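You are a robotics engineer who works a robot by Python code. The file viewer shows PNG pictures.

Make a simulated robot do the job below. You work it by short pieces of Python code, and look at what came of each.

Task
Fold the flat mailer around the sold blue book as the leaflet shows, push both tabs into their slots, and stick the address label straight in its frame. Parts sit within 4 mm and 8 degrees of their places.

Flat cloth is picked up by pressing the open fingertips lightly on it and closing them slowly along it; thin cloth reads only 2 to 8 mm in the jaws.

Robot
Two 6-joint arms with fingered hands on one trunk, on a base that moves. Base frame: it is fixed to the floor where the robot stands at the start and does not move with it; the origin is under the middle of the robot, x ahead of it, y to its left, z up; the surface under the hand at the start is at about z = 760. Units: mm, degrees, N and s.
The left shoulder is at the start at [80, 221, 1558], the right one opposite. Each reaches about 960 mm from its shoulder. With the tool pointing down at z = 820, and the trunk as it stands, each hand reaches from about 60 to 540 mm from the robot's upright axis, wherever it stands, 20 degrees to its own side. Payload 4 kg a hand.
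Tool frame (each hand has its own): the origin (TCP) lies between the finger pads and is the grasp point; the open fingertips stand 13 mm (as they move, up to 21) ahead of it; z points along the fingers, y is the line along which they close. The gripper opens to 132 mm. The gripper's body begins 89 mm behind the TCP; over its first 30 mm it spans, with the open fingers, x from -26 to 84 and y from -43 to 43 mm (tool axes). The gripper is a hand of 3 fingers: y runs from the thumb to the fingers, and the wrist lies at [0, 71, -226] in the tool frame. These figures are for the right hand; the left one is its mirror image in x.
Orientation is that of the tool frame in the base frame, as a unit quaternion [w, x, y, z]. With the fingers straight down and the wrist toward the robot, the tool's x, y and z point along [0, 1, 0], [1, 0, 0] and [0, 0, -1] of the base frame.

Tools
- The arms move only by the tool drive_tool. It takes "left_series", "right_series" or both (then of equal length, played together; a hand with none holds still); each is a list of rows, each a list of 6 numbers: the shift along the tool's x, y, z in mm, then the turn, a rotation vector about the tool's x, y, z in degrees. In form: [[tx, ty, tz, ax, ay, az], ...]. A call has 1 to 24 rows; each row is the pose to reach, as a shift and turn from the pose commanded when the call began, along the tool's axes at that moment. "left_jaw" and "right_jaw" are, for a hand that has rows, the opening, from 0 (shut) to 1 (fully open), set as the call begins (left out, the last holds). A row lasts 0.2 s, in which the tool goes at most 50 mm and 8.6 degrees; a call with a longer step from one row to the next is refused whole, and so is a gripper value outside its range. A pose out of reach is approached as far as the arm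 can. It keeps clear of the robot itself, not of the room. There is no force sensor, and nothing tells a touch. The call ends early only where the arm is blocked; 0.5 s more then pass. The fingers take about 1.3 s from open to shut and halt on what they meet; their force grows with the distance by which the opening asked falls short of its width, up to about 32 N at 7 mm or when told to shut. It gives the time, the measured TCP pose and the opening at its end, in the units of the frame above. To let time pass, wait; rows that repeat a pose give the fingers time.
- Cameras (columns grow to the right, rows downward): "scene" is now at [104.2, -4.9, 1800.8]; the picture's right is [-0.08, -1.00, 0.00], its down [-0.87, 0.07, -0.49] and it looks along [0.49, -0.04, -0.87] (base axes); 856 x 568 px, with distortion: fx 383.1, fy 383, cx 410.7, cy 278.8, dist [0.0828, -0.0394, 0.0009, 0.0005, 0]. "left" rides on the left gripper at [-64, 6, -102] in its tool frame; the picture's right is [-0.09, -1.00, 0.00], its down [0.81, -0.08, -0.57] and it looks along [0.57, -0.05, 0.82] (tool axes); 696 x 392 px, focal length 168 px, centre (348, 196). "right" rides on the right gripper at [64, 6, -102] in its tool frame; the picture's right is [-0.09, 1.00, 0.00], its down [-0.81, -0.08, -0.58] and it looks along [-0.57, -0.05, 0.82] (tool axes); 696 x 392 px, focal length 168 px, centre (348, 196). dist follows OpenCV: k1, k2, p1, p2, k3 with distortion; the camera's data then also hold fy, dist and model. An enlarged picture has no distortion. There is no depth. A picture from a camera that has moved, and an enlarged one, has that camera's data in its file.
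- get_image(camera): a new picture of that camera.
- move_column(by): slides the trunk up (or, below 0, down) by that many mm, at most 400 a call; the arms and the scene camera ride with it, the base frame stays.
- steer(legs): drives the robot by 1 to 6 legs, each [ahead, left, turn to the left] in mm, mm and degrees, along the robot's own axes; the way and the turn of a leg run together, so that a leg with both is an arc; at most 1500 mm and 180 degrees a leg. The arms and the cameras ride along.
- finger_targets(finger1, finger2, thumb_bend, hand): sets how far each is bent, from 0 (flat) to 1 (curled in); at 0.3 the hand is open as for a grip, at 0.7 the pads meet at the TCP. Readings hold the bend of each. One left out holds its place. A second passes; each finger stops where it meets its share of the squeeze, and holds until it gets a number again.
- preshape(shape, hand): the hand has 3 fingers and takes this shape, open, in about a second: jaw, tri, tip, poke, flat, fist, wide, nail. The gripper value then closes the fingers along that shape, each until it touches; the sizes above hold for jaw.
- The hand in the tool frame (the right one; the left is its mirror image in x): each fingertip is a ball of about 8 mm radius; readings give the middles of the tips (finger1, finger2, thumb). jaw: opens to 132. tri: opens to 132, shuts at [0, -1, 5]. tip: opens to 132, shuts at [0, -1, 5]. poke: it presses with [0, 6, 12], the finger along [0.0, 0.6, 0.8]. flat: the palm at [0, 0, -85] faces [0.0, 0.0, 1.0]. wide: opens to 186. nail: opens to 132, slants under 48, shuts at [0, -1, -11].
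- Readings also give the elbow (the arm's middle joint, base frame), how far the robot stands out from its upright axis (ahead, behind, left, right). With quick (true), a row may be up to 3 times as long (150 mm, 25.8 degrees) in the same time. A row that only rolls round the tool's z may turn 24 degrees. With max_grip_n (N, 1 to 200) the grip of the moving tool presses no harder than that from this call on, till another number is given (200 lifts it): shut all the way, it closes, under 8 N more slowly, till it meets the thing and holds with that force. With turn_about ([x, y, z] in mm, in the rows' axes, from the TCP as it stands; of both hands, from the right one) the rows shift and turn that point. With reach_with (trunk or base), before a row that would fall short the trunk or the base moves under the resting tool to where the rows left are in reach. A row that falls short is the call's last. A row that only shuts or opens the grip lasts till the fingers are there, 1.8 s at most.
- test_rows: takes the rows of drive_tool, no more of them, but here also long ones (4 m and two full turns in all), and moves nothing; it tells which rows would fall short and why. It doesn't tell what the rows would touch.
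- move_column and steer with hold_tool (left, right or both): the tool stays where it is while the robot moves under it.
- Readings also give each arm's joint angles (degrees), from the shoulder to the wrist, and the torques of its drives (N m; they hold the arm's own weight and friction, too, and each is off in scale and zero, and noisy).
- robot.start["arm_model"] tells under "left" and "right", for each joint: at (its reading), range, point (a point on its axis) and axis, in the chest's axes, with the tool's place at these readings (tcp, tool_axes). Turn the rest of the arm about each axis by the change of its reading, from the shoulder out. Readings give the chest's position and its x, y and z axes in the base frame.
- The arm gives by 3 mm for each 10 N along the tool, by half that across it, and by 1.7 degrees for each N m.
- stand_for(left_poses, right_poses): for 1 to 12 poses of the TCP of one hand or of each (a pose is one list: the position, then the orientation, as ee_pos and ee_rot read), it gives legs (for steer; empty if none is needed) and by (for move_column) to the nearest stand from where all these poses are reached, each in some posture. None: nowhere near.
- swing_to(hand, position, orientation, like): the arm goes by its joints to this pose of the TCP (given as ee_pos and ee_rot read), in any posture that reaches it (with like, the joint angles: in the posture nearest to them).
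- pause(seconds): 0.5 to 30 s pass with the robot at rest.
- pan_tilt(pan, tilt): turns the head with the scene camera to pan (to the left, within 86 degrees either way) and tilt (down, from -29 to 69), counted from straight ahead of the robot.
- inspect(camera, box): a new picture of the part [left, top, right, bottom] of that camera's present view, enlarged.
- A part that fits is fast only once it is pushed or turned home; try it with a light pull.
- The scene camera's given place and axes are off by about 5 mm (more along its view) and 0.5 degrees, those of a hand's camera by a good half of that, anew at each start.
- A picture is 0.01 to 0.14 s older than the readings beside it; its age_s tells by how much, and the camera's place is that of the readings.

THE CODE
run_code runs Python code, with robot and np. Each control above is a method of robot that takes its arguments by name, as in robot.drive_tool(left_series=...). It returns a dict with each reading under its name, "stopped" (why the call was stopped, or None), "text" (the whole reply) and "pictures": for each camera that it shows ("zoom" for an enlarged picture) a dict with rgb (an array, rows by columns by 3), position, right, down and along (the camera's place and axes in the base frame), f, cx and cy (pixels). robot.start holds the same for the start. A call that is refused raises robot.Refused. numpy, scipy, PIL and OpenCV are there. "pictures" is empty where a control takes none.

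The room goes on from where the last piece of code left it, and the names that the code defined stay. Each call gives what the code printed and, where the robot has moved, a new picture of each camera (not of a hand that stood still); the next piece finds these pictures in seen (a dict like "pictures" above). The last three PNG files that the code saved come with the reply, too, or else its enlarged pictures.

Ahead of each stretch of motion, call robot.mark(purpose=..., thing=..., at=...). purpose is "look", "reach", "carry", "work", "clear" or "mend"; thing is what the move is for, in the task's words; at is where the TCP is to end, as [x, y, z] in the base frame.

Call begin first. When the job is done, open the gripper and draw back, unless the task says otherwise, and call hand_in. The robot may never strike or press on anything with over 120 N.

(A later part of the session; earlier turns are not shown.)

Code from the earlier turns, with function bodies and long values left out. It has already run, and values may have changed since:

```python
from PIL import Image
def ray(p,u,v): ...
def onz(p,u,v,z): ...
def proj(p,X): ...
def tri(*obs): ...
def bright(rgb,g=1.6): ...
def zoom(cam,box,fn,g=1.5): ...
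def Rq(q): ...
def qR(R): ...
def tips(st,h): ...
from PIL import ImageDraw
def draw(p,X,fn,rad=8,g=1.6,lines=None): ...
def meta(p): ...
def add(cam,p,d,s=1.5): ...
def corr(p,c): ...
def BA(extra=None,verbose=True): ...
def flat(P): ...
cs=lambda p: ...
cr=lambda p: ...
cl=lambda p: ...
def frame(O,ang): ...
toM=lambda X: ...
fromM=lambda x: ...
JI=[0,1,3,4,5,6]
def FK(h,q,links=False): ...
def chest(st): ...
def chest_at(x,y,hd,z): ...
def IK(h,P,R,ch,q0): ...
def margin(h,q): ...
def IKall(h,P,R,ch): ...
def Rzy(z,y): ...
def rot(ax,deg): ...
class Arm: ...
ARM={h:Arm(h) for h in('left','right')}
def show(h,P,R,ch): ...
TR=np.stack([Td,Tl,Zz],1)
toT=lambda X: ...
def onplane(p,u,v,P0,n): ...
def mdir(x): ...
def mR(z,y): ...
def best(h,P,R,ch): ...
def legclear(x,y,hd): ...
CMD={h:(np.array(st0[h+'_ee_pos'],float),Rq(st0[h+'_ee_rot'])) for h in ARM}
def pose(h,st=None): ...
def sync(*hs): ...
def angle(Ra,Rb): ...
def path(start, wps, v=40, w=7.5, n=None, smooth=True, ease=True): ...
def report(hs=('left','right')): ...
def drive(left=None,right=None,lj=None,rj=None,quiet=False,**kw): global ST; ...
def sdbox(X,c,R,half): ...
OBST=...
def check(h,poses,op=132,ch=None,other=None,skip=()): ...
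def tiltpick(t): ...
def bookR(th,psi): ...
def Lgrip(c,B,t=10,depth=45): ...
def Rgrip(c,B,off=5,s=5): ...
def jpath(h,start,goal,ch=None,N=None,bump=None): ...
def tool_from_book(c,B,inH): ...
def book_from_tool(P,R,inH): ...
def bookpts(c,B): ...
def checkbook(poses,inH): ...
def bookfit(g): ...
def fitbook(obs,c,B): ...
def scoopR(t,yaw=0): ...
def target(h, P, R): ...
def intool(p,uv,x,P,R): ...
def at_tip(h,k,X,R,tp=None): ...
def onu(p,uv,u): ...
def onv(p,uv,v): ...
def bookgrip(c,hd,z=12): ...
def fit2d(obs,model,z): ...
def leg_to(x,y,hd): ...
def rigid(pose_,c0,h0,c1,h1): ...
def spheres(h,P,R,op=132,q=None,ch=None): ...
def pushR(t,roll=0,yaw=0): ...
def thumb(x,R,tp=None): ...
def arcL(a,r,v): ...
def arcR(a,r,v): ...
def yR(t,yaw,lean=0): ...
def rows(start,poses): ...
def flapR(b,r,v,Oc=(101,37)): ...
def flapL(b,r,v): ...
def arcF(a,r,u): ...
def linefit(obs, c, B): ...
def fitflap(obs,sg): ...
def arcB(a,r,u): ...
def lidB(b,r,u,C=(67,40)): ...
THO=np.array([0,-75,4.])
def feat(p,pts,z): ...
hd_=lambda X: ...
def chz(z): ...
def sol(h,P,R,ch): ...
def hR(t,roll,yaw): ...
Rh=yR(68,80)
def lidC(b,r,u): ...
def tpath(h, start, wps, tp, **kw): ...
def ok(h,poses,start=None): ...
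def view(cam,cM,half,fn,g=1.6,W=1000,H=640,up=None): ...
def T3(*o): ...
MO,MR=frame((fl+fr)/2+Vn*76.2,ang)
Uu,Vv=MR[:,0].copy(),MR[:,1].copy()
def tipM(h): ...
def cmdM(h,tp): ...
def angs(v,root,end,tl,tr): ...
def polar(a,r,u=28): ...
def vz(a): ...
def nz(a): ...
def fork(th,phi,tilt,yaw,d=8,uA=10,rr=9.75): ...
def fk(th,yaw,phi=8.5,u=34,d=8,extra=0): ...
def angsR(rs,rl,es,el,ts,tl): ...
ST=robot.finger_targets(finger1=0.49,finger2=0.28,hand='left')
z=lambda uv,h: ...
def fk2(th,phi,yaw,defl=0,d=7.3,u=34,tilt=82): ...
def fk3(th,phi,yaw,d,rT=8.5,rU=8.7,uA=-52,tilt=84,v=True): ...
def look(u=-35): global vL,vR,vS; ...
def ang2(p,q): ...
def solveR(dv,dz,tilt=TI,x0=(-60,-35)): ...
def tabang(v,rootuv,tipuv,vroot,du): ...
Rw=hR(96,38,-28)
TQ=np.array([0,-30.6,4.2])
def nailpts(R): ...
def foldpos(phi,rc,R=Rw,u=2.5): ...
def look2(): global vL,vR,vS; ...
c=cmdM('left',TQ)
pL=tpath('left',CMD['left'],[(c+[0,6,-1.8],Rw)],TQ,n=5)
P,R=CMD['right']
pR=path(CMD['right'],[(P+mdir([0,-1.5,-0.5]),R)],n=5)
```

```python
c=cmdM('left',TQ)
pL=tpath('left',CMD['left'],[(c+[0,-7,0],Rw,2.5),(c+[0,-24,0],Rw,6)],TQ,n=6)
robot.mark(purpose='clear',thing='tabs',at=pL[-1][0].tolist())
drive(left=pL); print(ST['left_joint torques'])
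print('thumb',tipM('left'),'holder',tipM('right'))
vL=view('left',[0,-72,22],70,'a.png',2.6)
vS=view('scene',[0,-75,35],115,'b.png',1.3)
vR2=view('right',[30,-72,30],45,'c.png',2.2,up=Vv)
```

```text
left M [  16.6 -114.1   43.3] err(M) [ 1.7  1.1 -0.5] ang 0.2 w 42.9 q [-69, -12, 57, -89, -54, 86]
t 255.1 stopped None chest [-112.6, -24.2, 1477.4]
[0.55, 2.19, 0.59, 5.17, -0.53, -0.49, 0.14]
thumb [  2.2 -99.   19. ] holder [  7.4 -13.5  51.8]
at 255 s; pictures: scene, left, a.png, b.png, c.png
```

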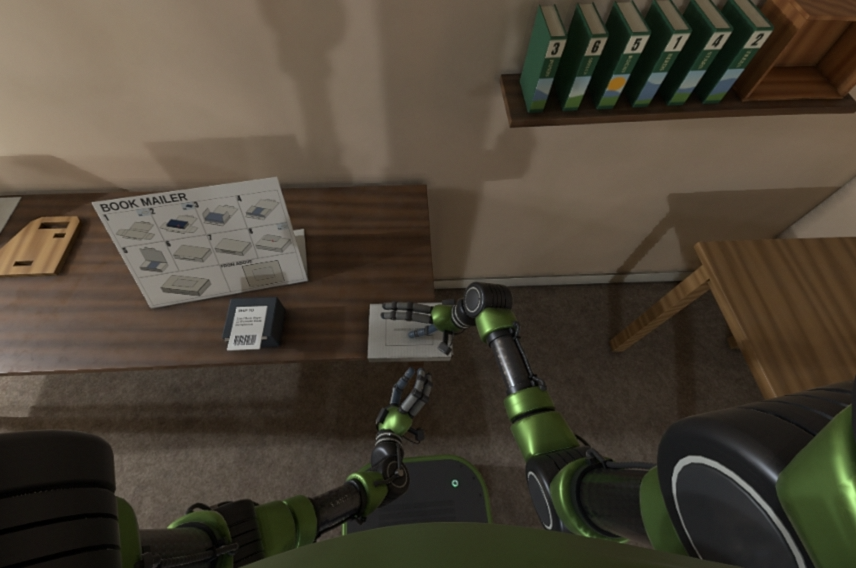

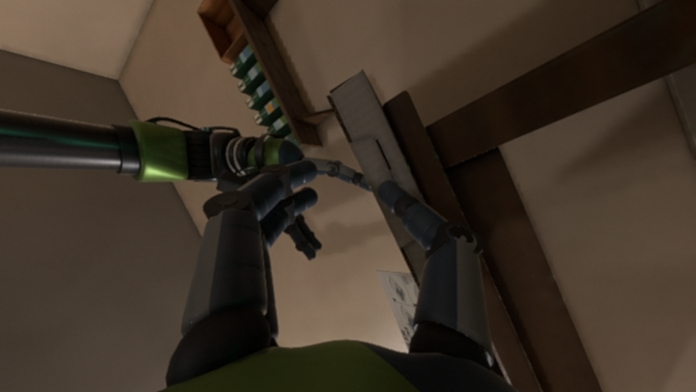

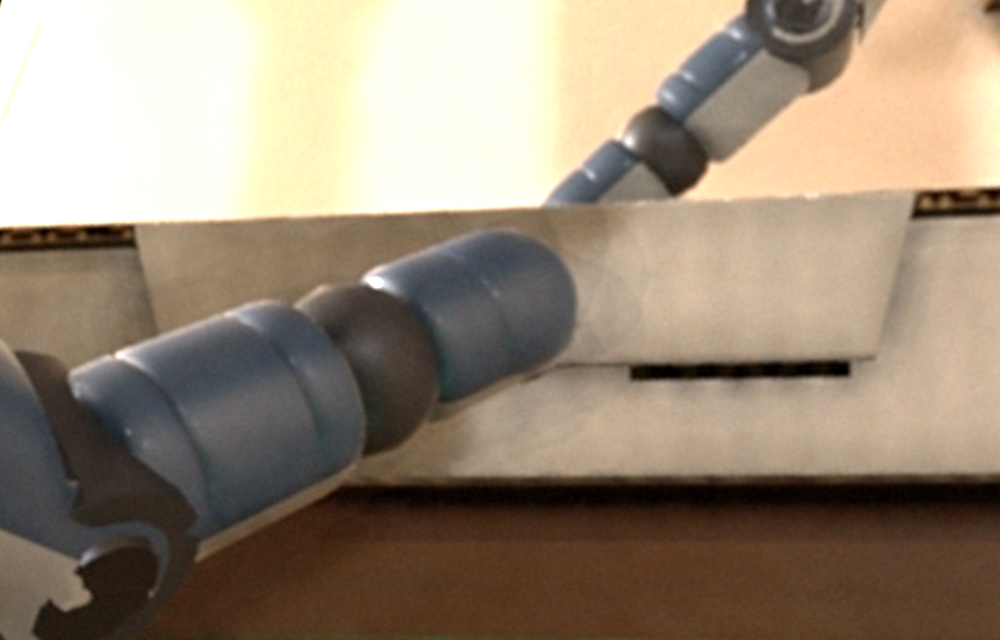

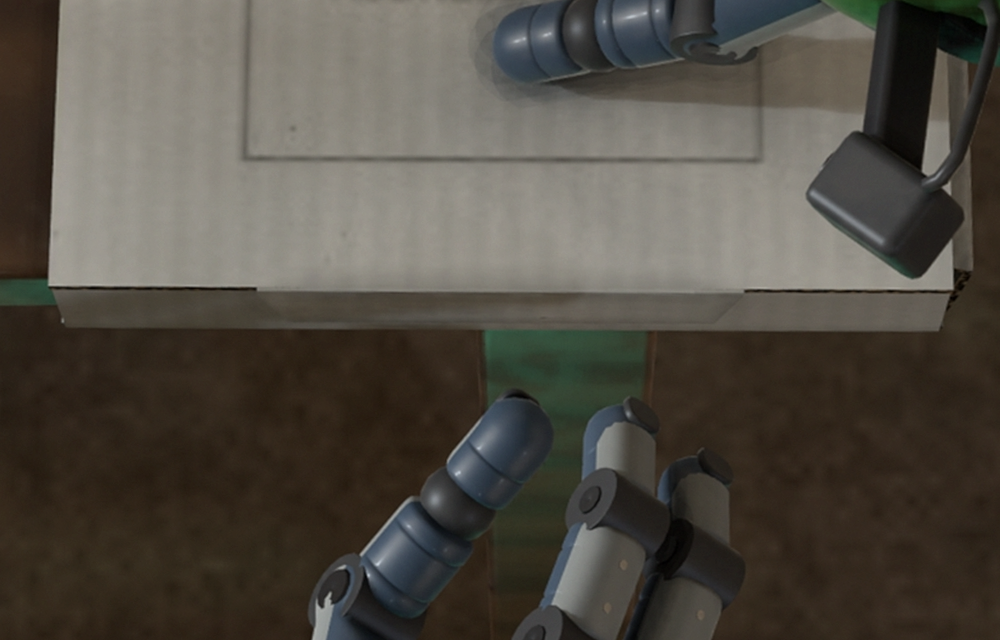

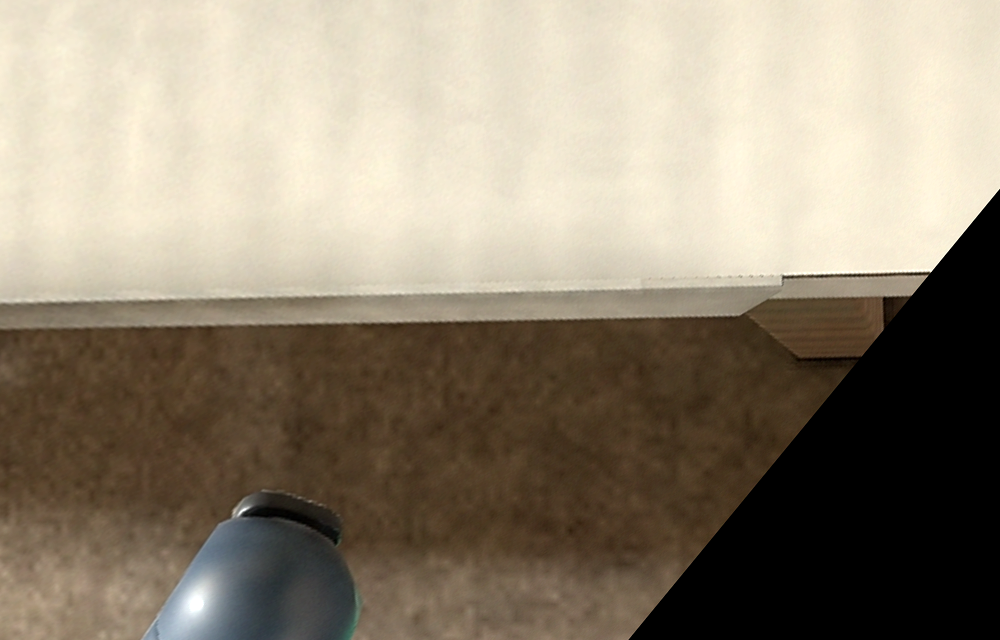

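```python
LC=toM([488,186,835.5]); print('label centre M',LC)
vS1=view('scene',LC,110,'a.png',1.2)
vS2=view('scene',[0,0,38],150,'b.png',1.3)
p1=zoom('scene',[235,215,310,295],'c.png',1.4)
print(OBST['disp'],OBST['table'],OBST['leaflet'])
```

```text
label centre M [-398.9    9.7   75.5]
(array([515.5, 175.5, 797. ]), array([[ 0.9,  0.4,  0. ],
       [-0.4,  0.9,  0. ],
       [ 0. , -0. ,  1. ]]), array([55, 60, 38])) (array([824.5, 410.5, 745. ]), array([[ 0.9,  0.4,  0. ],
       [-0.4,  0.9,  0. ],
       [ 0. , -0. ,  1. ]]), array([299, 800,  15])) (array([721.1, 204.5, 893.5]), array([[ 0.9,  0.2,  0.5],
       [-0.2,  1. , -0.1],
       [-0.5, -0. ,  0.9]]), array([  3. , 200. , 152.8]))
at 255 s; pictures: a.png, b.png, c.png
```

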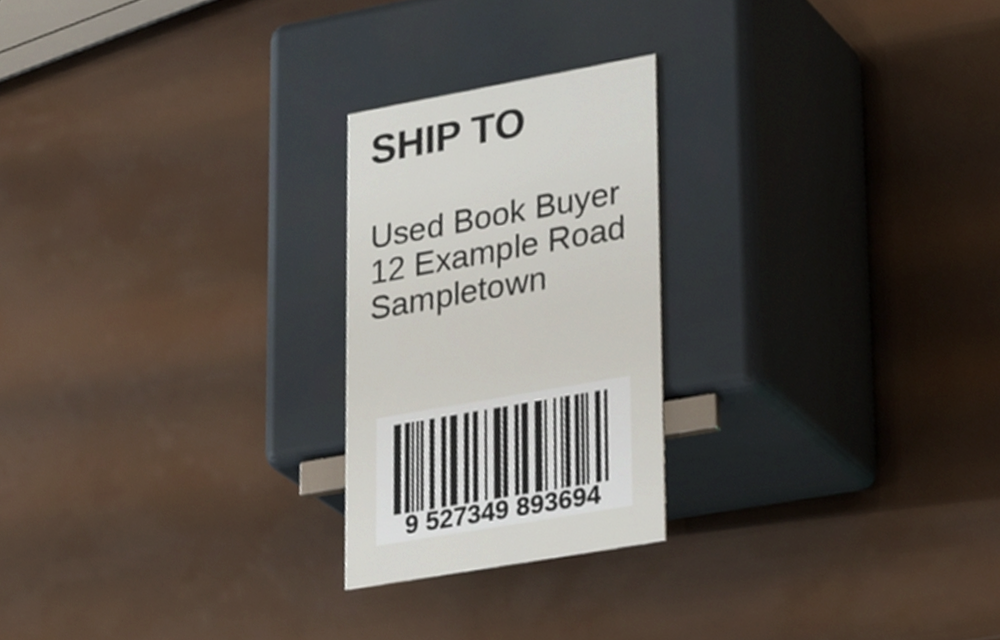

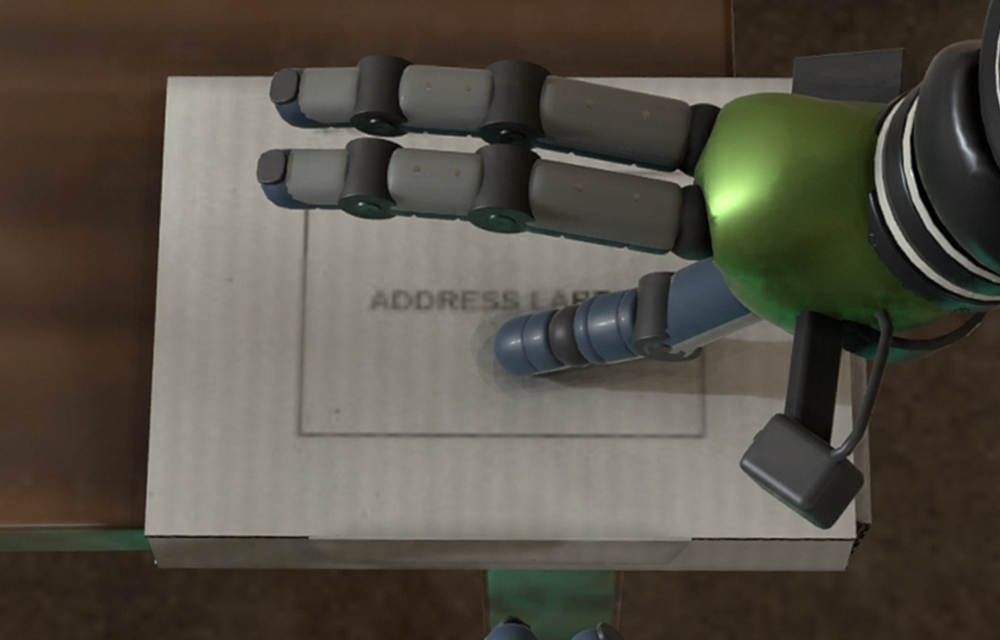

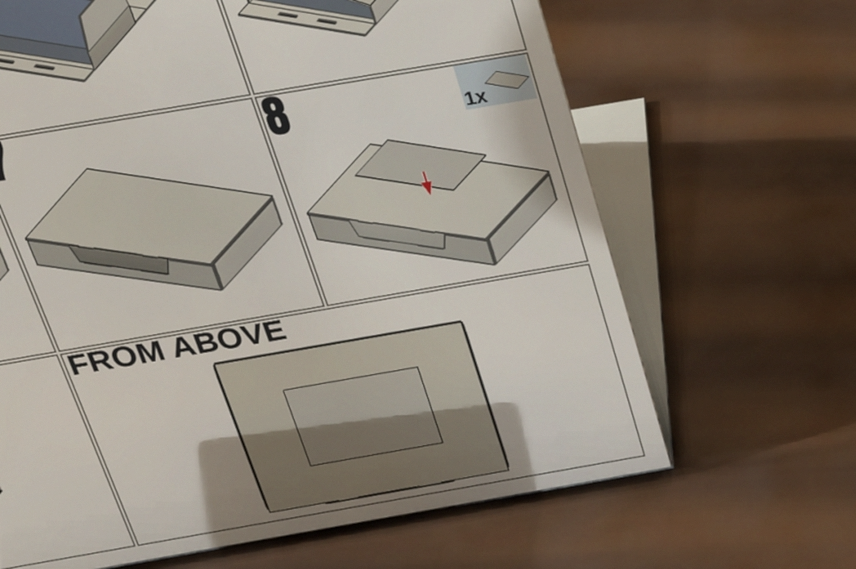

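```python
p0=cs(robot.start['pictures']['scene'])
im=Image.fromarray(bright(p0['rgb'],1.2)).resize((1712,1136),Image.LANCZOS); d=ImageDraw.Draw(im)
for u in range(-500,101,100):
    for v in range(0,401,100):
        x,y=proj(p0,fromM([u,v,3]))[0]*2; d.ellipse([x-2,y-2,x+2,y+2],fill=(255,0,0)); d.text((x+3,y),f'{u},{v}',fill=(255,255,0))
im.crop((500,250,1500,950)).save('a.png')
for n in ('MO1','O','TO'): 
    try: print(n,toM(np.array(list(globals()[n][:2])+[760])))
    except Exception as e: print(n,e)
print(np.degrees(np.arctan2(TR[1,0],TR[0,0])),np.degrees(np.arctan2(TR[1,1],TR[0,1])), TR)
```

```text
MO1 [-89.1 210.4   0. ]
O [-89.1 210.4   0. ]
TO [ 74.4 -46.6   0. ]
-20.668393475050532 69.33160652494946 [[ 0.9  0.4  0. ]
 [-0.4  0.9  0. ]
 [ 0.  -0.   1. ]]
at 255 s; pictures: a.png
```

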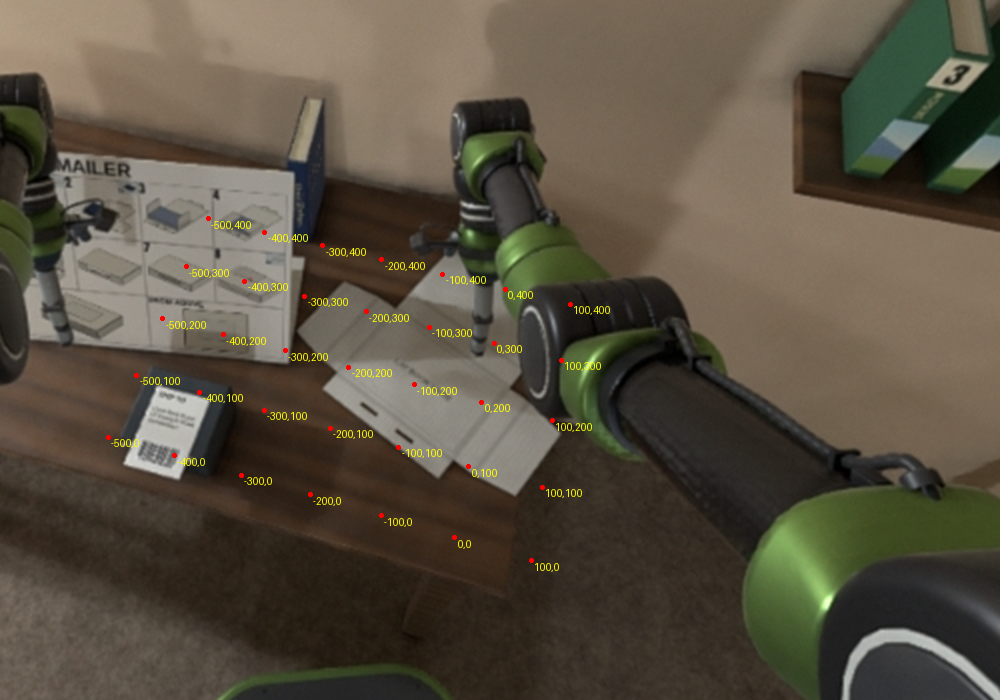

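```python
for z in (835,836): print([toM(onz(vS1,*uv,z)) for uv in ((347,113),(656,53),(666,540),(344,590))])
print('bar',[toM(onz(vS1,*uv,831)) for uv in ((300,462),(716,393),(720,428),(299,495))],'disp',[toM(onz(vS1,*uv,835)) for uv in ((272,32),(268,458),(748,385))])
print('frame',[toM(onz(vS2,*uv,760+39.5)) for uv in ((299,435),(705,437),(306,215))],'lid',[toM(onz(vS2,*uv,760+39.5)) for uv in ((167,76),(145,535),(856,539))])
c0=chest(ST)
for z in (1478,1430,1390,1350):
    print('chest',z)
    for nm,P,R in (('pre',[-399,-95,76],hR(90,0,0)),('grasp',[-399,-42,76],hR(90,0,0)),('lift',[-399,-55,120],hR(88,0,0)),('mid',[-230,-40,140],hR(72,0,-48)),('place',[-36,8,94],hR(60,0,-90))):
        print('  ',nm,sol('left',fromM(P),R,chz(z)))
    print('   right',sol('right',*thumb([100,8,75],Rh,THO),chz(z)),sol('right',*thumb([-45,8,50],Rh,THO),chz(z)))
```

```text
[array([-437.4,   67. ,   75. ]), array([-361.1,   67.3,   75. ]), array([-360.3,  -46.8,   75. ]), array([-436.7,  -47.4,   75. ])]
[array([-436.9,   66.5,   76. ]), array([-360.7,   66.8,   76. ]), array([-359.9,  -47.2,   76. ]), array([-436.2,  -47.8,   76. ])]
bar [array([-450. ,  -14.3,   71. ]), array([-349.9,  -13.6,   71. ]), array([-349.1,  -21.8,   71. ]), array([-450.1,  -22.1,   71. ])] disp [array([-457.1,   91.1,   75. ]), array([-456. ,  -13.8,   75. ]), array([-340.9,  -14.6,   75. ])]
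frame [array([-59.4, -37.1,  39.5]), array([ 60.5, -38.1,  39.5]), array([-58.9,  34. ,  39.5])] lid [array([-102.9,   81.2,   39.5]), array([-103.7,  -68.1,   39.5]), array([103.8, -69.9,  39.5])]
chest 1478
   pre (47, [60, -17, 77, 60, -52, -99])
   grasp (53, [49, -13, 74, 61, -43, -92])
   lift (48, [51, -18, 88, 51, -50, -81])
   mid (34, [30, -13, 98, 32, -81, -85])
   place (33, [-5, 8, 74, 20, -82, -91])
   right (27, [7, 1, 88, 28, -88, -89]) (41, [-14, 4, 80, 27, -74, -72])
chest 1430
   pre (45, [60, -21, 89, 55, -56, -91])
   grasp (49, [49, -17, 86, 54, -48, -82])
   lift (45, [51, -21, 99, 47, -55, -74])
   mid (27, [30, -14, 106, 32, -88, -81])
   place (25, [-5, 6, 84, 20, -90, -88])
   right (20, [7, 0, 96, 28, -95, -85]) (34, [-14, 3, 89, 26, -81, -69])
chest 1390
   pre (43, [60, -23, 98, 52, -60, -85])
   grasp (47, [49, -19, 96, 49, -52, -75])
   lift (40, [51, -22, 107, 44, -60, -68])
   mid (21, [30, -14, 113, 32, -94, -77])
   place (19, [-5, 6, 91, 20, -96, -85])
   right (14, [7, 0, 102, 28, -101, -82]) (28, [-14, 3, 96, 26, -87, -66])
chest 1350
   pre (40, [60, -25, 107, 49, -64, -79])
   grasp (43, [49, -21, 104, 46, -57, -69])
   lift (33, [51, -23, 114, 41, -65, -63])
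   mid (16, [30, -13, 119, 32, -99, -74])
   place (13, [-5, 7, 97, 21, -102, -83])
   right (8, [7, 1, 108, 29, -107, -79]) (22, [-14, 3, 102, 26, -93, -63])
at 255 s; pictures: none, as the robot has not moved
```

```python
OBST.pop('strip',None); OBST['book']=(fromM([0,6,20]),MR.copy(),np.array([106,76,20.]))
Rg=hR(90,0,0.4)
wps=[(fromM([-25,-140,58]),hR(84,25,-27)),(fromM([-130,-150,80]),hR(72,8,-22)),(fromM([-270,-140,84]),hR(74,0,-10)),(fromM([-380,-115,78]),hR(86,0,-1)),(fromM([-398.5,-85,76]),Rg)]
pL=path(CMD['left'],wps,v=36,w=7)
c=cmdM('right',THO); print(c)
pR=tpath('right',CMD['right'],[([7,-15,54],Rh,4),([18,-12,68],Rh,9),([112,6,80],Rh,20)],THO)
print(len(pL),len(pR),ok('left',pL),ok('right',pR))
check('left',pL,46,other=(pR,132)); check('right',pR,132)
assert ok('left',pL) is True and ok('right',pR) is True
robot.mark(purpose='reach',thing='address label',at=pL[-1][0].tolist())
drive(left=pL,right=pR,lj=0.3)
print(toM(tips(ST,'left')))
vL=view('left',[-399,0,76],85,'a.png',1.8)
vS=view('scene',[0,5,38],150,'b.png',1.3)
vS1=view('scene',[-399,-10,76],120,'c.png',1.2)
```

```text
[  5.9 -18.8  41. ]
15 12 left hand would fall short: row 8, 9, 10, 11, 12, 13, 14, 15 (row 8: the arm would meet the robot's body; short by 12.0 mm and 1.0 degrees; another posture of the arm reaches the last pose; with reach_with the robot looks for a place from which the rows are in True
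left 15 rows; margin (26, 6, [-3, -40, 103, 12, -31, -32]) jump 38 end [58, -16, 77, 61, -50, -97] {'table': (43, 14, 10), 'book': (29, 0, 10), 'hand': (67, 0, (0, 19)), 'disp': (55, 14, 10)}
right 12 rows; margin (26, 11, [9, 0, 89, 28, -89, -90]) jump 4 end [9, 0, 89, 28, -89, -90] {'table': (34, 0, 10), 'book': (-6, 0, 10)}
Traceback (most recent call last):
  File "code188", line 10, in <module>
    assert ok('left',pL) is True and ok('right',pR) is True
           ^^^^^^^^^^^^^^^^^^^^^^^^^^^^^^^^^^^^^^^^^^^^^^^^
AssertionError
at 255 s; pictures: scene
```

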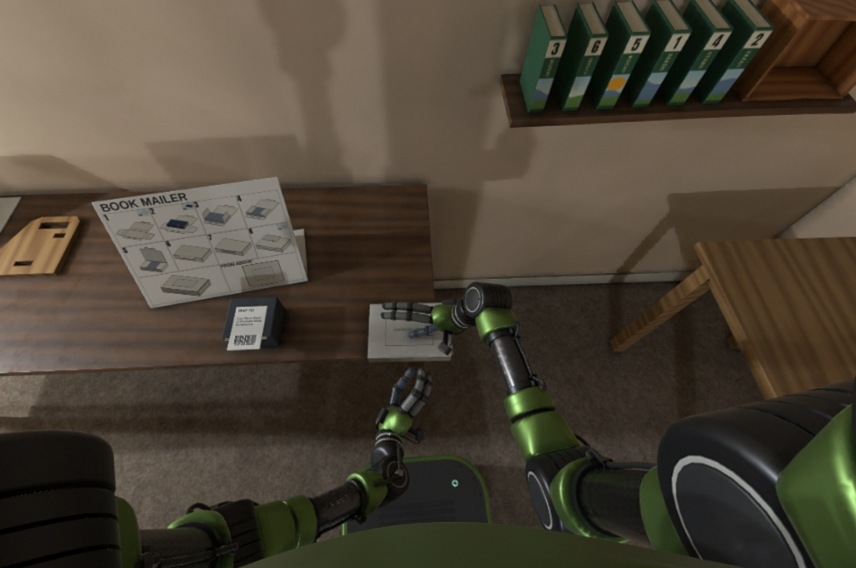

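```python
best=None
for v1,v2,t in ((-105,-90,68),(-90,-75,66),(-75,-60,62)):
    wps=[(fromM([-20,-125,66]),hR(84,25,-27)),(fromM([-125,v1,98]),hR(t,8,-20)),(fromM([-260,v2,98]),hR(t+2,0,-10)),(fromM([-365,-90,82]),hR(84,0,-1)),(fromM([-398.5,-82,76]),Rg)]
    pL=path(CMD['left'],wps,v=32,w=7); r=ok('left',pL); print(v1,len(pL),r); check('left',pL,42,other=(pR,132))
    if r is True: best=pL; break
assert best is not None
robot.mark(purpose='reach',thing='address label',at=pL[-1][0].tolist())
drive(left=pL,right=pR,lj=0.3)
print(toM(tips(ST,'left')))
vL=view('left',[-399,0,76],85,'a.png',1.8)
vS=view('scene',[0,5,38],150,'b.png',1.3)
vS1=view('scene',[-399,-10,76],120,'c.png',1.2)
```

```text
-105 16 left hand would fall short: row 10, 11, 12, 13, 14, 15, 16 (row 10: the arm would meet the robot's body; short by 17.0 mm and 2.0 degrees; another posture of the arm reaches the last pose; with reach_with the robot looks for a place from which the rows are in 
left 16 rows; margin (32, 7, [-3, -34, 106, 7, -44, -24]) jump 23 end [57, -16, 77, 61, -49, -97] {'table': (43, 15, 10), 'book': (25, 0, 10), 'hand': (65, 0, (0, 19)), 'disp': (52, 15, 10)}
-90 17 left hand would fall short: row 11, 12, 13, 14, 15, 16, 17 (row 11: the arm would meet the robot's body; short by 15.0 mm and 2.0 degrees; another posture of the arm reaches the last pose; with reach_with the robot looks for a place from which the rows are in 
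left 17 rows; margin (34, 5, [-31, -32, 102, -18, -41, 9]) jump 21 end [57, -16, 77, 61, -49, -97] {'table': (43, 16, 10), 'book': (25, 0, 10), 'hand': (65, 0, (0, 19)), 'disp': (52, 16, 10)}
-75 17 left hand would fall short: row 12, 13, 14, 15, 16, 17 (row 12: the arm would meet the robot's body; short by 24.0 mm and 3.0 degrees; another posture of the arm reaches the last pose; with reach_with the robot looks for a place from which the rows are in reac
left 17 rows; margin (36, 5, [-30, -30, 103, -16, -45, 7]) jump 20 end [57, -16, 77, 61, -49, -97] {'table': (43, 16, 10), 'book': (25, 0, 10), 'hand': (66, 0, (0, 19)), 'disp': (52, 16, 10)}
Traceback (most recent call last):
  File "code189", line 7, in <module>
    assert best is not None
           ^^^^^^^^^^^^^^^^
AssertionError
at 255 s; pictures: scene
```

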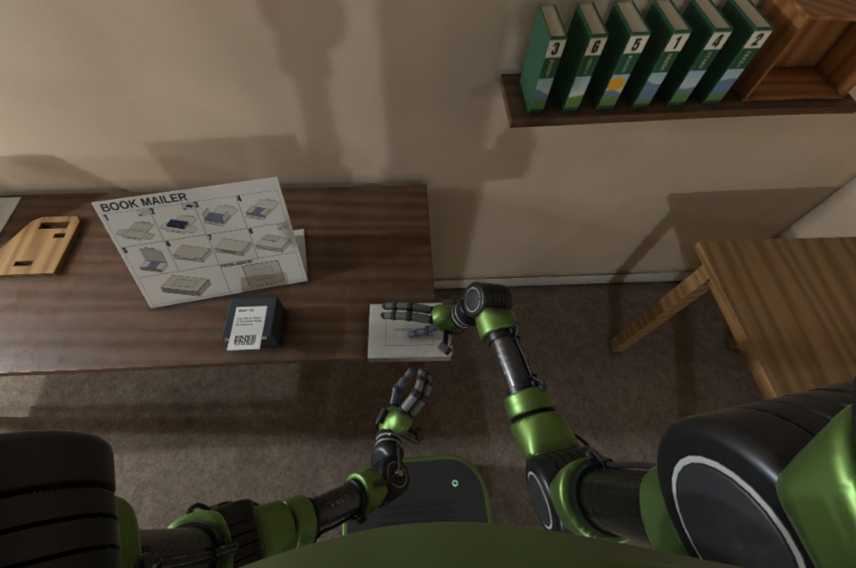

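```python
def elb(h,P,R,ch=None):
    ch=ch or chest(ST); s=[q for q in ARM[h].ik(P,R,ch) if q[5]<0]
    return (np.round(s[0][JI]).astype(int).tolist(),FK(h,s[0],True)[2][3].round().tolist()) if s else None
for i,(P,R) in enumerate(pL): print(i+1,elb('left',P,R))
cands={}
for nm,mid in {'a':[([-110,-80,92],hR(80,10,-30)),([-215,-45,84],hR(84,0,-28)),([-310,-62,80],hR(88,0,-20))],
               'b':[([-100,-70,105],hR(78,10,-35)),([-190,-25,90],hR(82,0,-35)),([-295,-55,82],hR(88,0,-26))],
               'c':[([-110,-95,80],hR(84,10,-32)),([-215,-70,78],hR(88,0,-30)),([-310,-70,77],hR(90,0,-22))]}.items():
    wps=[(fromM([-20,-118,62]),hR(88,27,-29))]+[(fromM(x),R) for x,R in mid]+[(fromM([-375,-76,77]),hR(90,0,-6)),(fromM([-398.5,-74,76]),Rg)]
    p=path(CMD['left'],wps,v=32,w=7); cands[nm]=p; print(nm,len(p),ok('left',p)); check('left',p,42,other=(pR,132))
```

```text
1 ([-67, -16, 64, -84, -50, 81], [50.0, 279.0, -371.0])
2 ([-64, -21, 75, -74, -46, 71], [32.0, 309.0, -364.0])
3 ([-59, -25, 84, -62, -41, 59], [11.0, 329.0, -355.0])
4 ([-53, -28, 91, -48, -41, 46], [-11.0, 337.0, -348.0])
5 ([-43, -30, 98, -32, -40, 26], [-39.0, 327.0, -343.0])
6 ([-30, -30, 103, -16, -45, 7], [-60.0, 300.0, -343.0])
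7 ([-20, -29, 106, -6, -52, -7], [-65.0, 271.0, -346.0])
8 ([-11, -28, 107, 0, -56, -15], [-66.0, 249.0, -348.0])
9 ([-3, -28, 106, 4, -56, -21], [-66.0, 228.0, -349.0])
10 ([6, -27, 106, 8, -56, -28], [-61.0, 208.0, -351.0])
11 ([14, -26, 105, 12, -58, -34], [-53.0, 190.0, -353.0])
12 ([21, -26, 104, 16, -58, -40], [-46.0, 173.0, -354.0])
13 ([31, -26, 101, 25, -52, -52], [-38.0, 152.0, -353.0])
14 ([41, -25, 95, 35, -50, -67], [-20.0, 137.0, -355.0])
15 ([50, -23, 89, 46, -49, -81], [4.0, 135.0, -360.0])
16 ([56, -19, 81, 56, -49, -93], [27.0, 150.0, -367.0])
17 ([57, -16, 77, 61, -49, -97], [38.0, 163.0, -370.0])
a 16 True
left 16 rows; margin (36, 4, [-18, -30, 94, 4, -21, -26]) jump 56 end [55, -16, 76, 61, -48, -96] {'table': (36, 9, 11), 'book': (17, 4, 10), 'hand': (67, 0, (0, 19)), 'disp': (39, 12, 10)}
b 17 True
left 17 rows; margin (36, 3, [-33, -30, 92, -33, -20, 15]) jump 52 end [55, -16, 76, 61, -48, -96] {'table': (36, 11, 11), 'book': (22, 3, 10), 'hand': (67, 0, (0, 19)), 'disp': (38, 13, 10)}
c 16 left hand would fall short: row 5, 6, 7, 8, 9, 10, 11, 12, 13, 14, 15, 16 (row 5: the arm can't take that pose from this posture; short by 17.0 mm and 3.0 degrees; another posture of the arm reaches the last pose; with reach_with the robot looks for a place fr
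left 16 rows; margin (36, 4, [-12, -30, 90, 28, -16, -52]) jump 86 end [55, -16, 76, 61, -48, -96] {'table': (40, 10, 11), 'book': (17, 4, 10), 'hand': (66, 0, (0, 19)), 'disp': (43, 12, 10)}
at 255 s; pictures: scene
```

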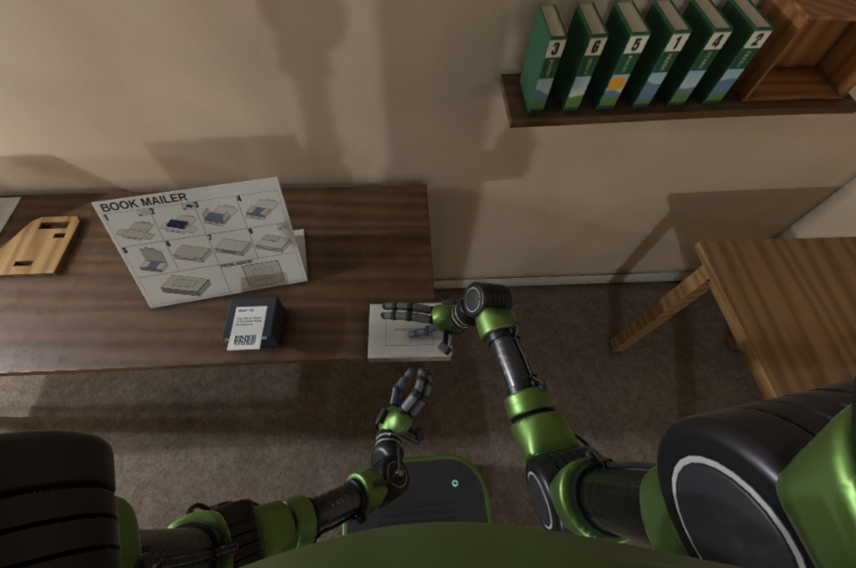

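```python
mid=[([-100,-85,104],hR(69,10,-28),24),([-200,-35,94],hR(75,0,-32),26),([-305,-60,81],hR(87,0,-22))]
wps=[(fromM([-15,-118,66]),hR(84,27,-28))]+[(fromM(m[0]),)+m[1:] for m in mid]+[(fromM([-375,-77,77]),hR(90,0,-6)),(fromM([-398.5,-76,76]),Rg)]
pL=path(CMD['left'],wps,v=32,w=7); r=ok('left',pL); print(len(pL),r); check('left',pL,42,other=(pR,132))
assert r is True
robot.mark(purpose='reach',thing='address label',at=pL[-1][0].tolist())
drive(left=pL,right=pR,lj=0.3)
print(toM(tips(ST,'left')))
vL=view('left',[-399,0,76],85,'a.png',1.8)
vS=view('scene',[0,5,38],150,'b.png',1.3)
vS1=view('scene',[-399,-10,76],120,'c.png',1.2)
```

```text
19 True
left 19 rows; margin (35, 5, [-28, -31, 102, -13, -38, -4]) jump 22 end [55, -16, 76, 61, -48, -96] {'table': (39, 14, 11), 'book': (24, 0, 10), 'hand': (65, 0, (0, 19)), 'disp': (39, 15, 10)}
left M [-395.8  -74.7   75. ] err(M) [ 2.7  1.3 -1. ] ang 0.4 w 39.1 q [56, -16, 77, 61, -49, -96]
right M [ 86.5   8.9 152.4] err(M) [-1.2  0.3  1.4] ang 0.3 w 130.6 q [9, 0, 90, 28, -90, -90]
t 259.6 stopped None chest [-110.3, -24.9, 1479.1]
[[-383.9  -69.1  102.1]
 [-408.3  -68.9  101. ]
 [-396.1  -71.    46.5]]
at 260 s; pictures: scene, right, left, a.png, b.png, c.png
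```

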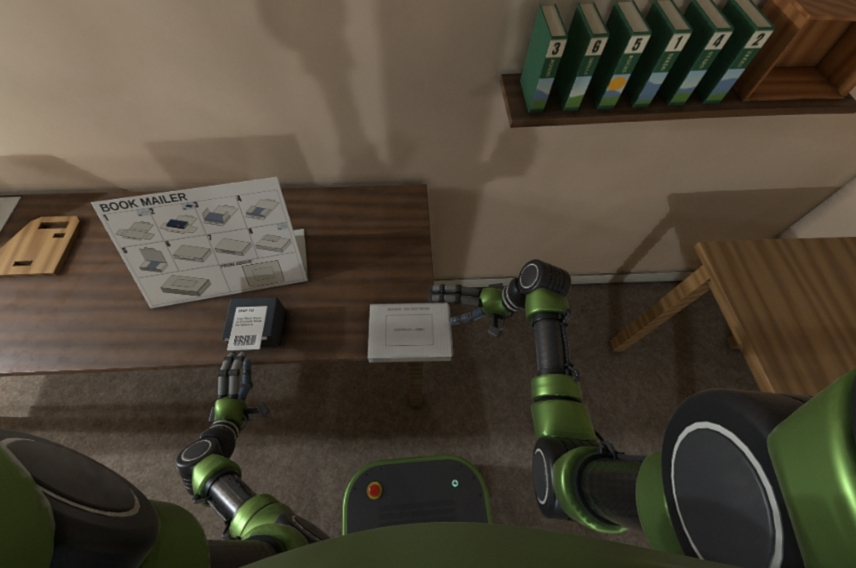

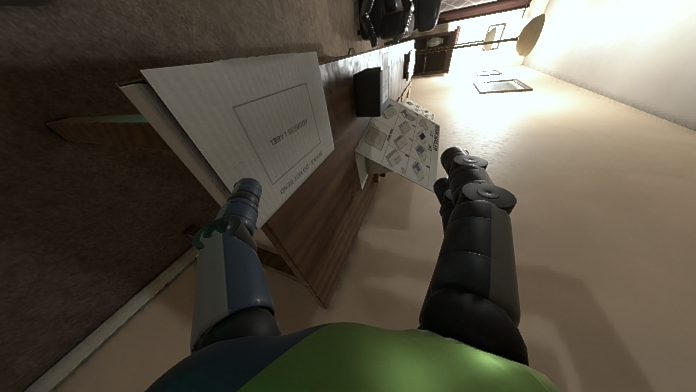

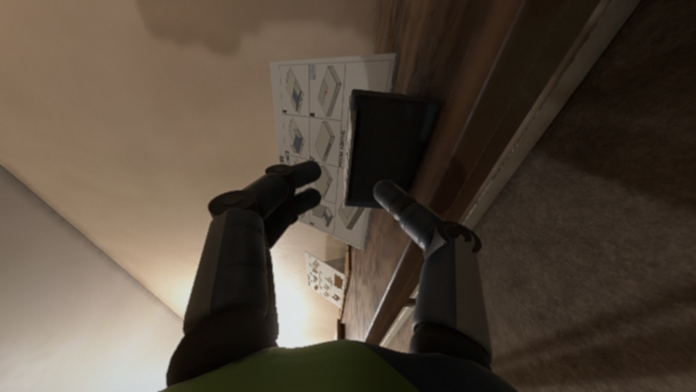

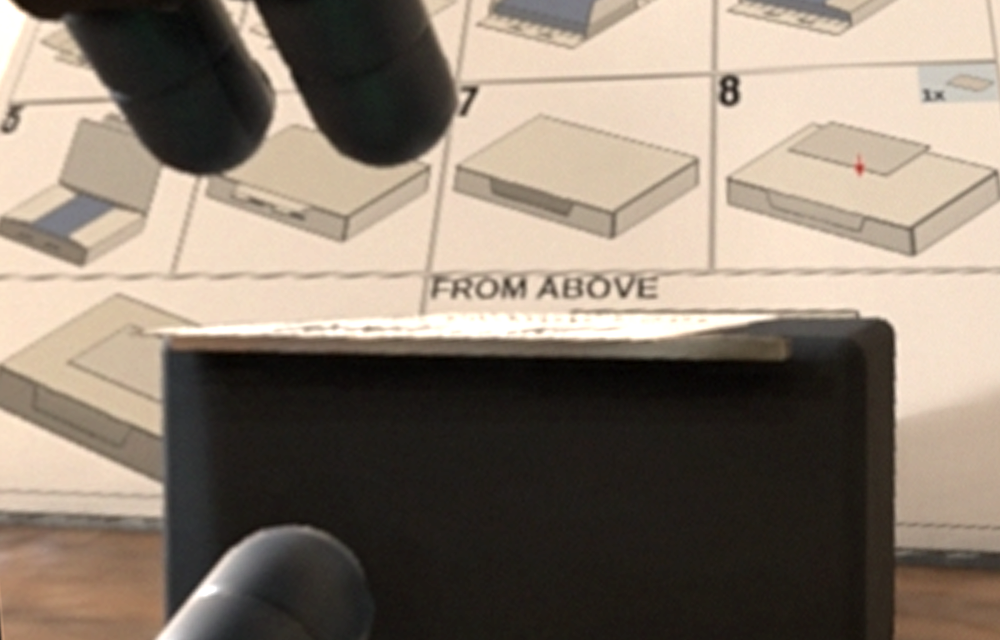

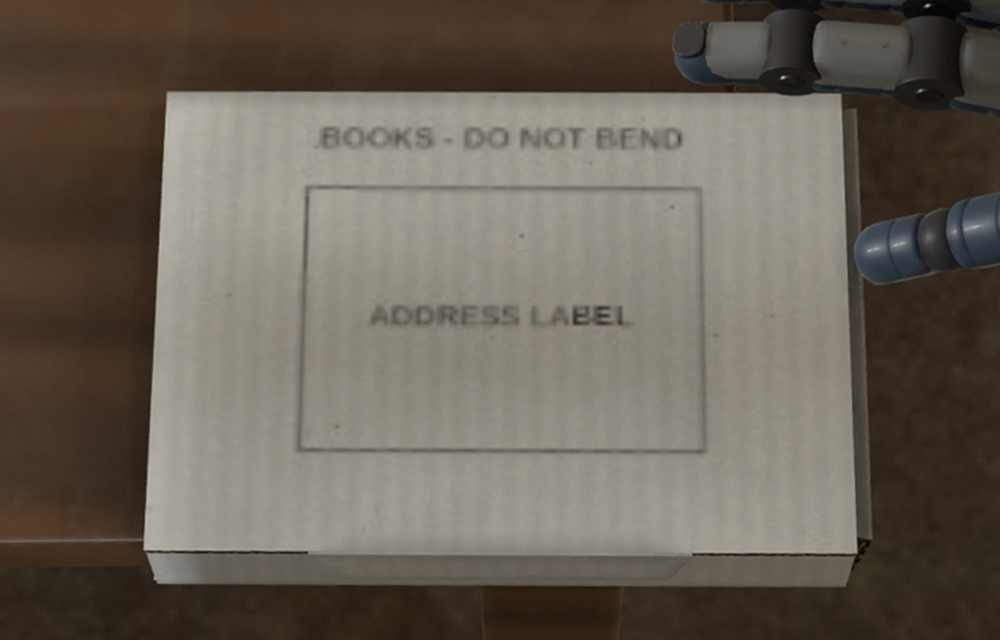

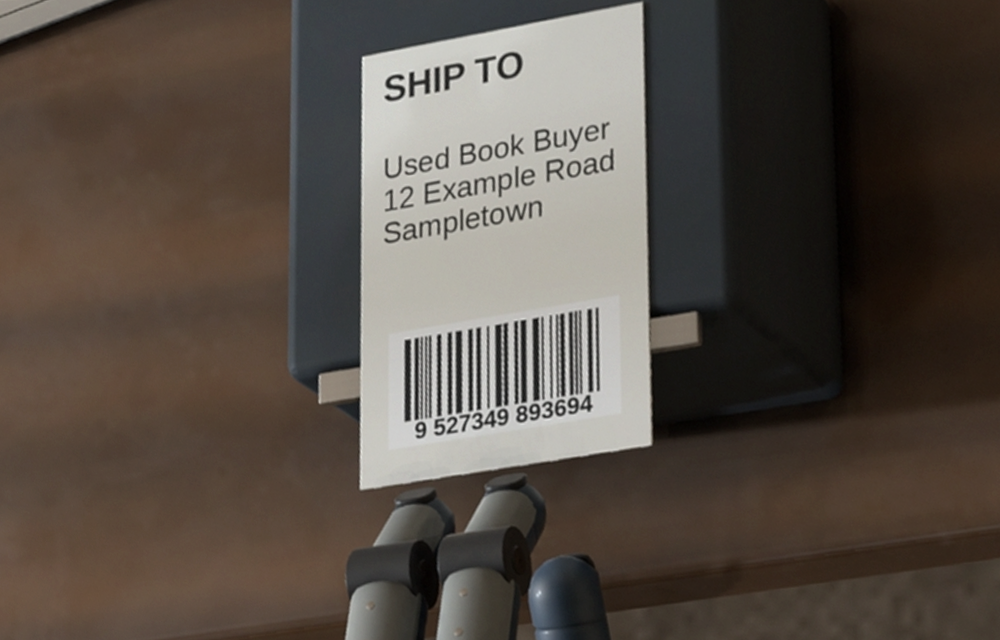

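```python
print('near L',T3((vS1,360,489),(vL,141,331)),'near R',T3((vS1,652,445),(vL,660,337)),'bar R',T3((vS1,701,345),(vL,790,338)))
print('cam',toM(vL['position']))
FRM=np.array([toM(onz(vS,*uv,760+39.5)) for uv in ((299,449),(705,451),(701,188),(307,186))]); print(FRM,FRM.mean(0))
print('lid',[toM(onz(vS,*uv,760+39.5)) for uv in ((167,92),(144,550),(857,554),(841,94))])
vR=view('right',[100,-20,25],75,'a.png',2.0)
vR1=view('right',[0,6,39.5],95,'b.png',1.6)
vL1=view('left',[-399,-40,76],50,'c.png',1.6)
```

```text
near L (array([-436. ,  -47.1,   75.3]), [0.4, 0.4]) near R (array([-359.9,  -47.1,   75.7]), [0.2, 0.2]) bar R (array([-347.8,  -23.8,   74.7]), [0.0, 0.0])
cam [-328.1 -176.5   81.2]
[[-59.3 -36.6  39.5]
 [ 60.4 -37.6  39.5]
 [ 61.2  47.6  39.5]
 [-58.8  48.7  39.5]] [ 0.9  5.6 39.5]
lid [array([-102.7,   80.8,   39.5]), array([-103.8,  -67.8,   39.5]), array([103.9, -69.6,  39.5]), array([105. ,  79.3,  39.5])]
at 260 s; pictures: a.png, b.png, c.png
```

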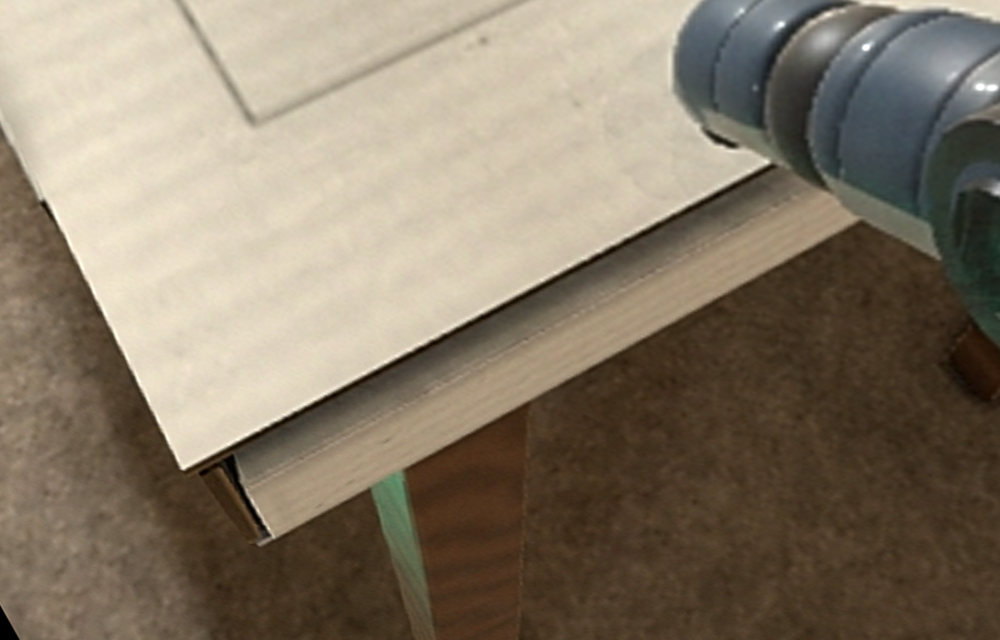

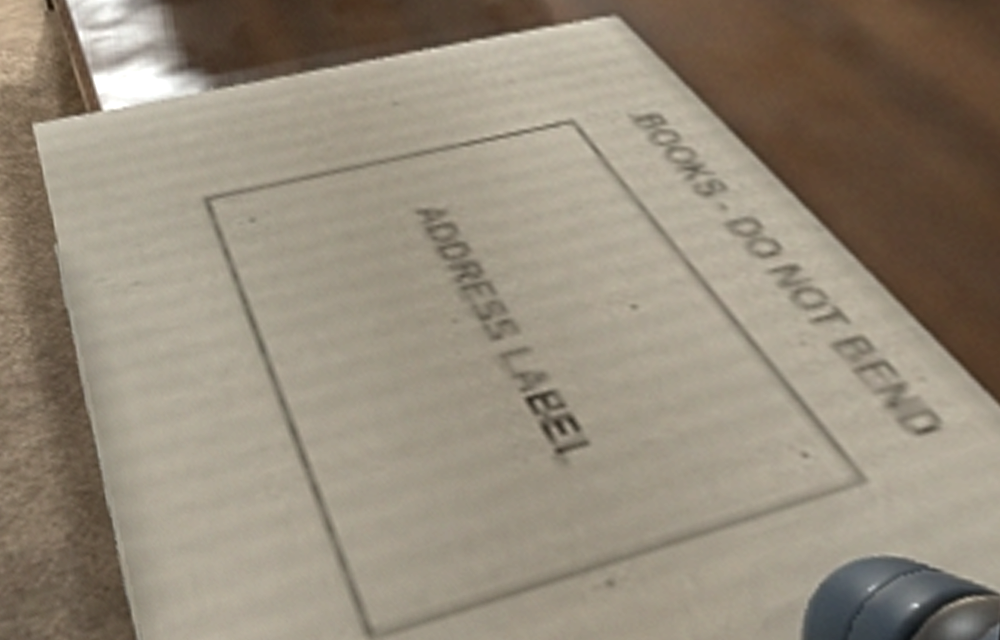

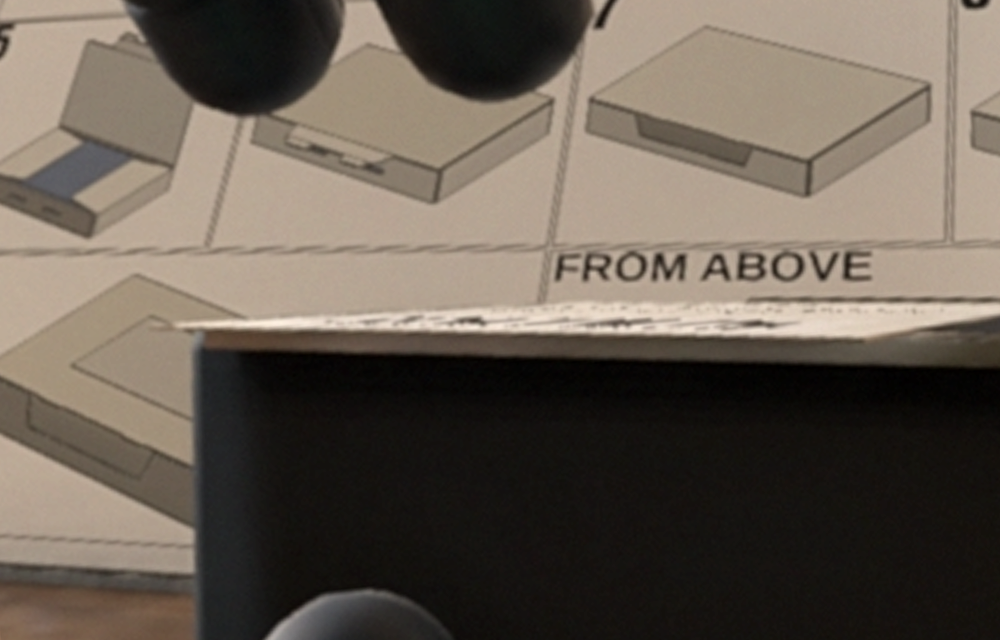

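```python
Rg=hR(90,0,0.2)
pL=path(CMD['left'],[(fromM([-400.3,-52,77]),Rg,12),(fromM([-400.3,-40.3,77.2]),Rg,6)],n=5)
robot.mark(purpose='reach',thing='address label',at=pL[-1][0].tolist())
drive(left=pL)
print(toM(tips(ST,'left')))
P=toM(pose('left')[0]); assert abs(P[0]+398)<4 and -42.5<P[1]<-37 and abs(P[2]-76.3)<2.5
drive(left=[CMD['left']],lj=0,max_grip_n=15)
print(ST['left_fingertips'],toM(tips(ST,'left')))
vL=view('left',[-399,-20,76],65,'a.png',1.8)
vS1=view('scene',[-399,0,76],120,'c.png',1.2)
```

```text
left M [-399.9  -38.8   74.4] err(M) [ 0.4  1.5 -2.8] ang 0.4 w 39.1 q [49, -13, 75, 60, -44, -91]
t 261.9 stopped None chest [-110.1, -24.8, 1479.1]
[[-388.   -33.2  101.5]
 [-412.4  -33.1  100.4]
 [-400.3  -35.1   45.9]]
left M [-401.1  -38.2   76.1] err(M) [-0.8  2.1 -1.1] ang 0.3 w 0.3 q [49, -13, 75, 60, -44, -91]
t 263.9 stopped None chest [-109.7, -23.7, 1478.3]
[[-11.4, 5.5, 4.3], [11.8, 6.5, 4.5], [-0.5, -6.2, 3.1]] [[-389.8  -33.8   81.6]
 [-413.   -33.8   82.6]
 [-400.6  -35.1   69.9]]
at 264 s; pictures: scene, left, a.png, c.png
```

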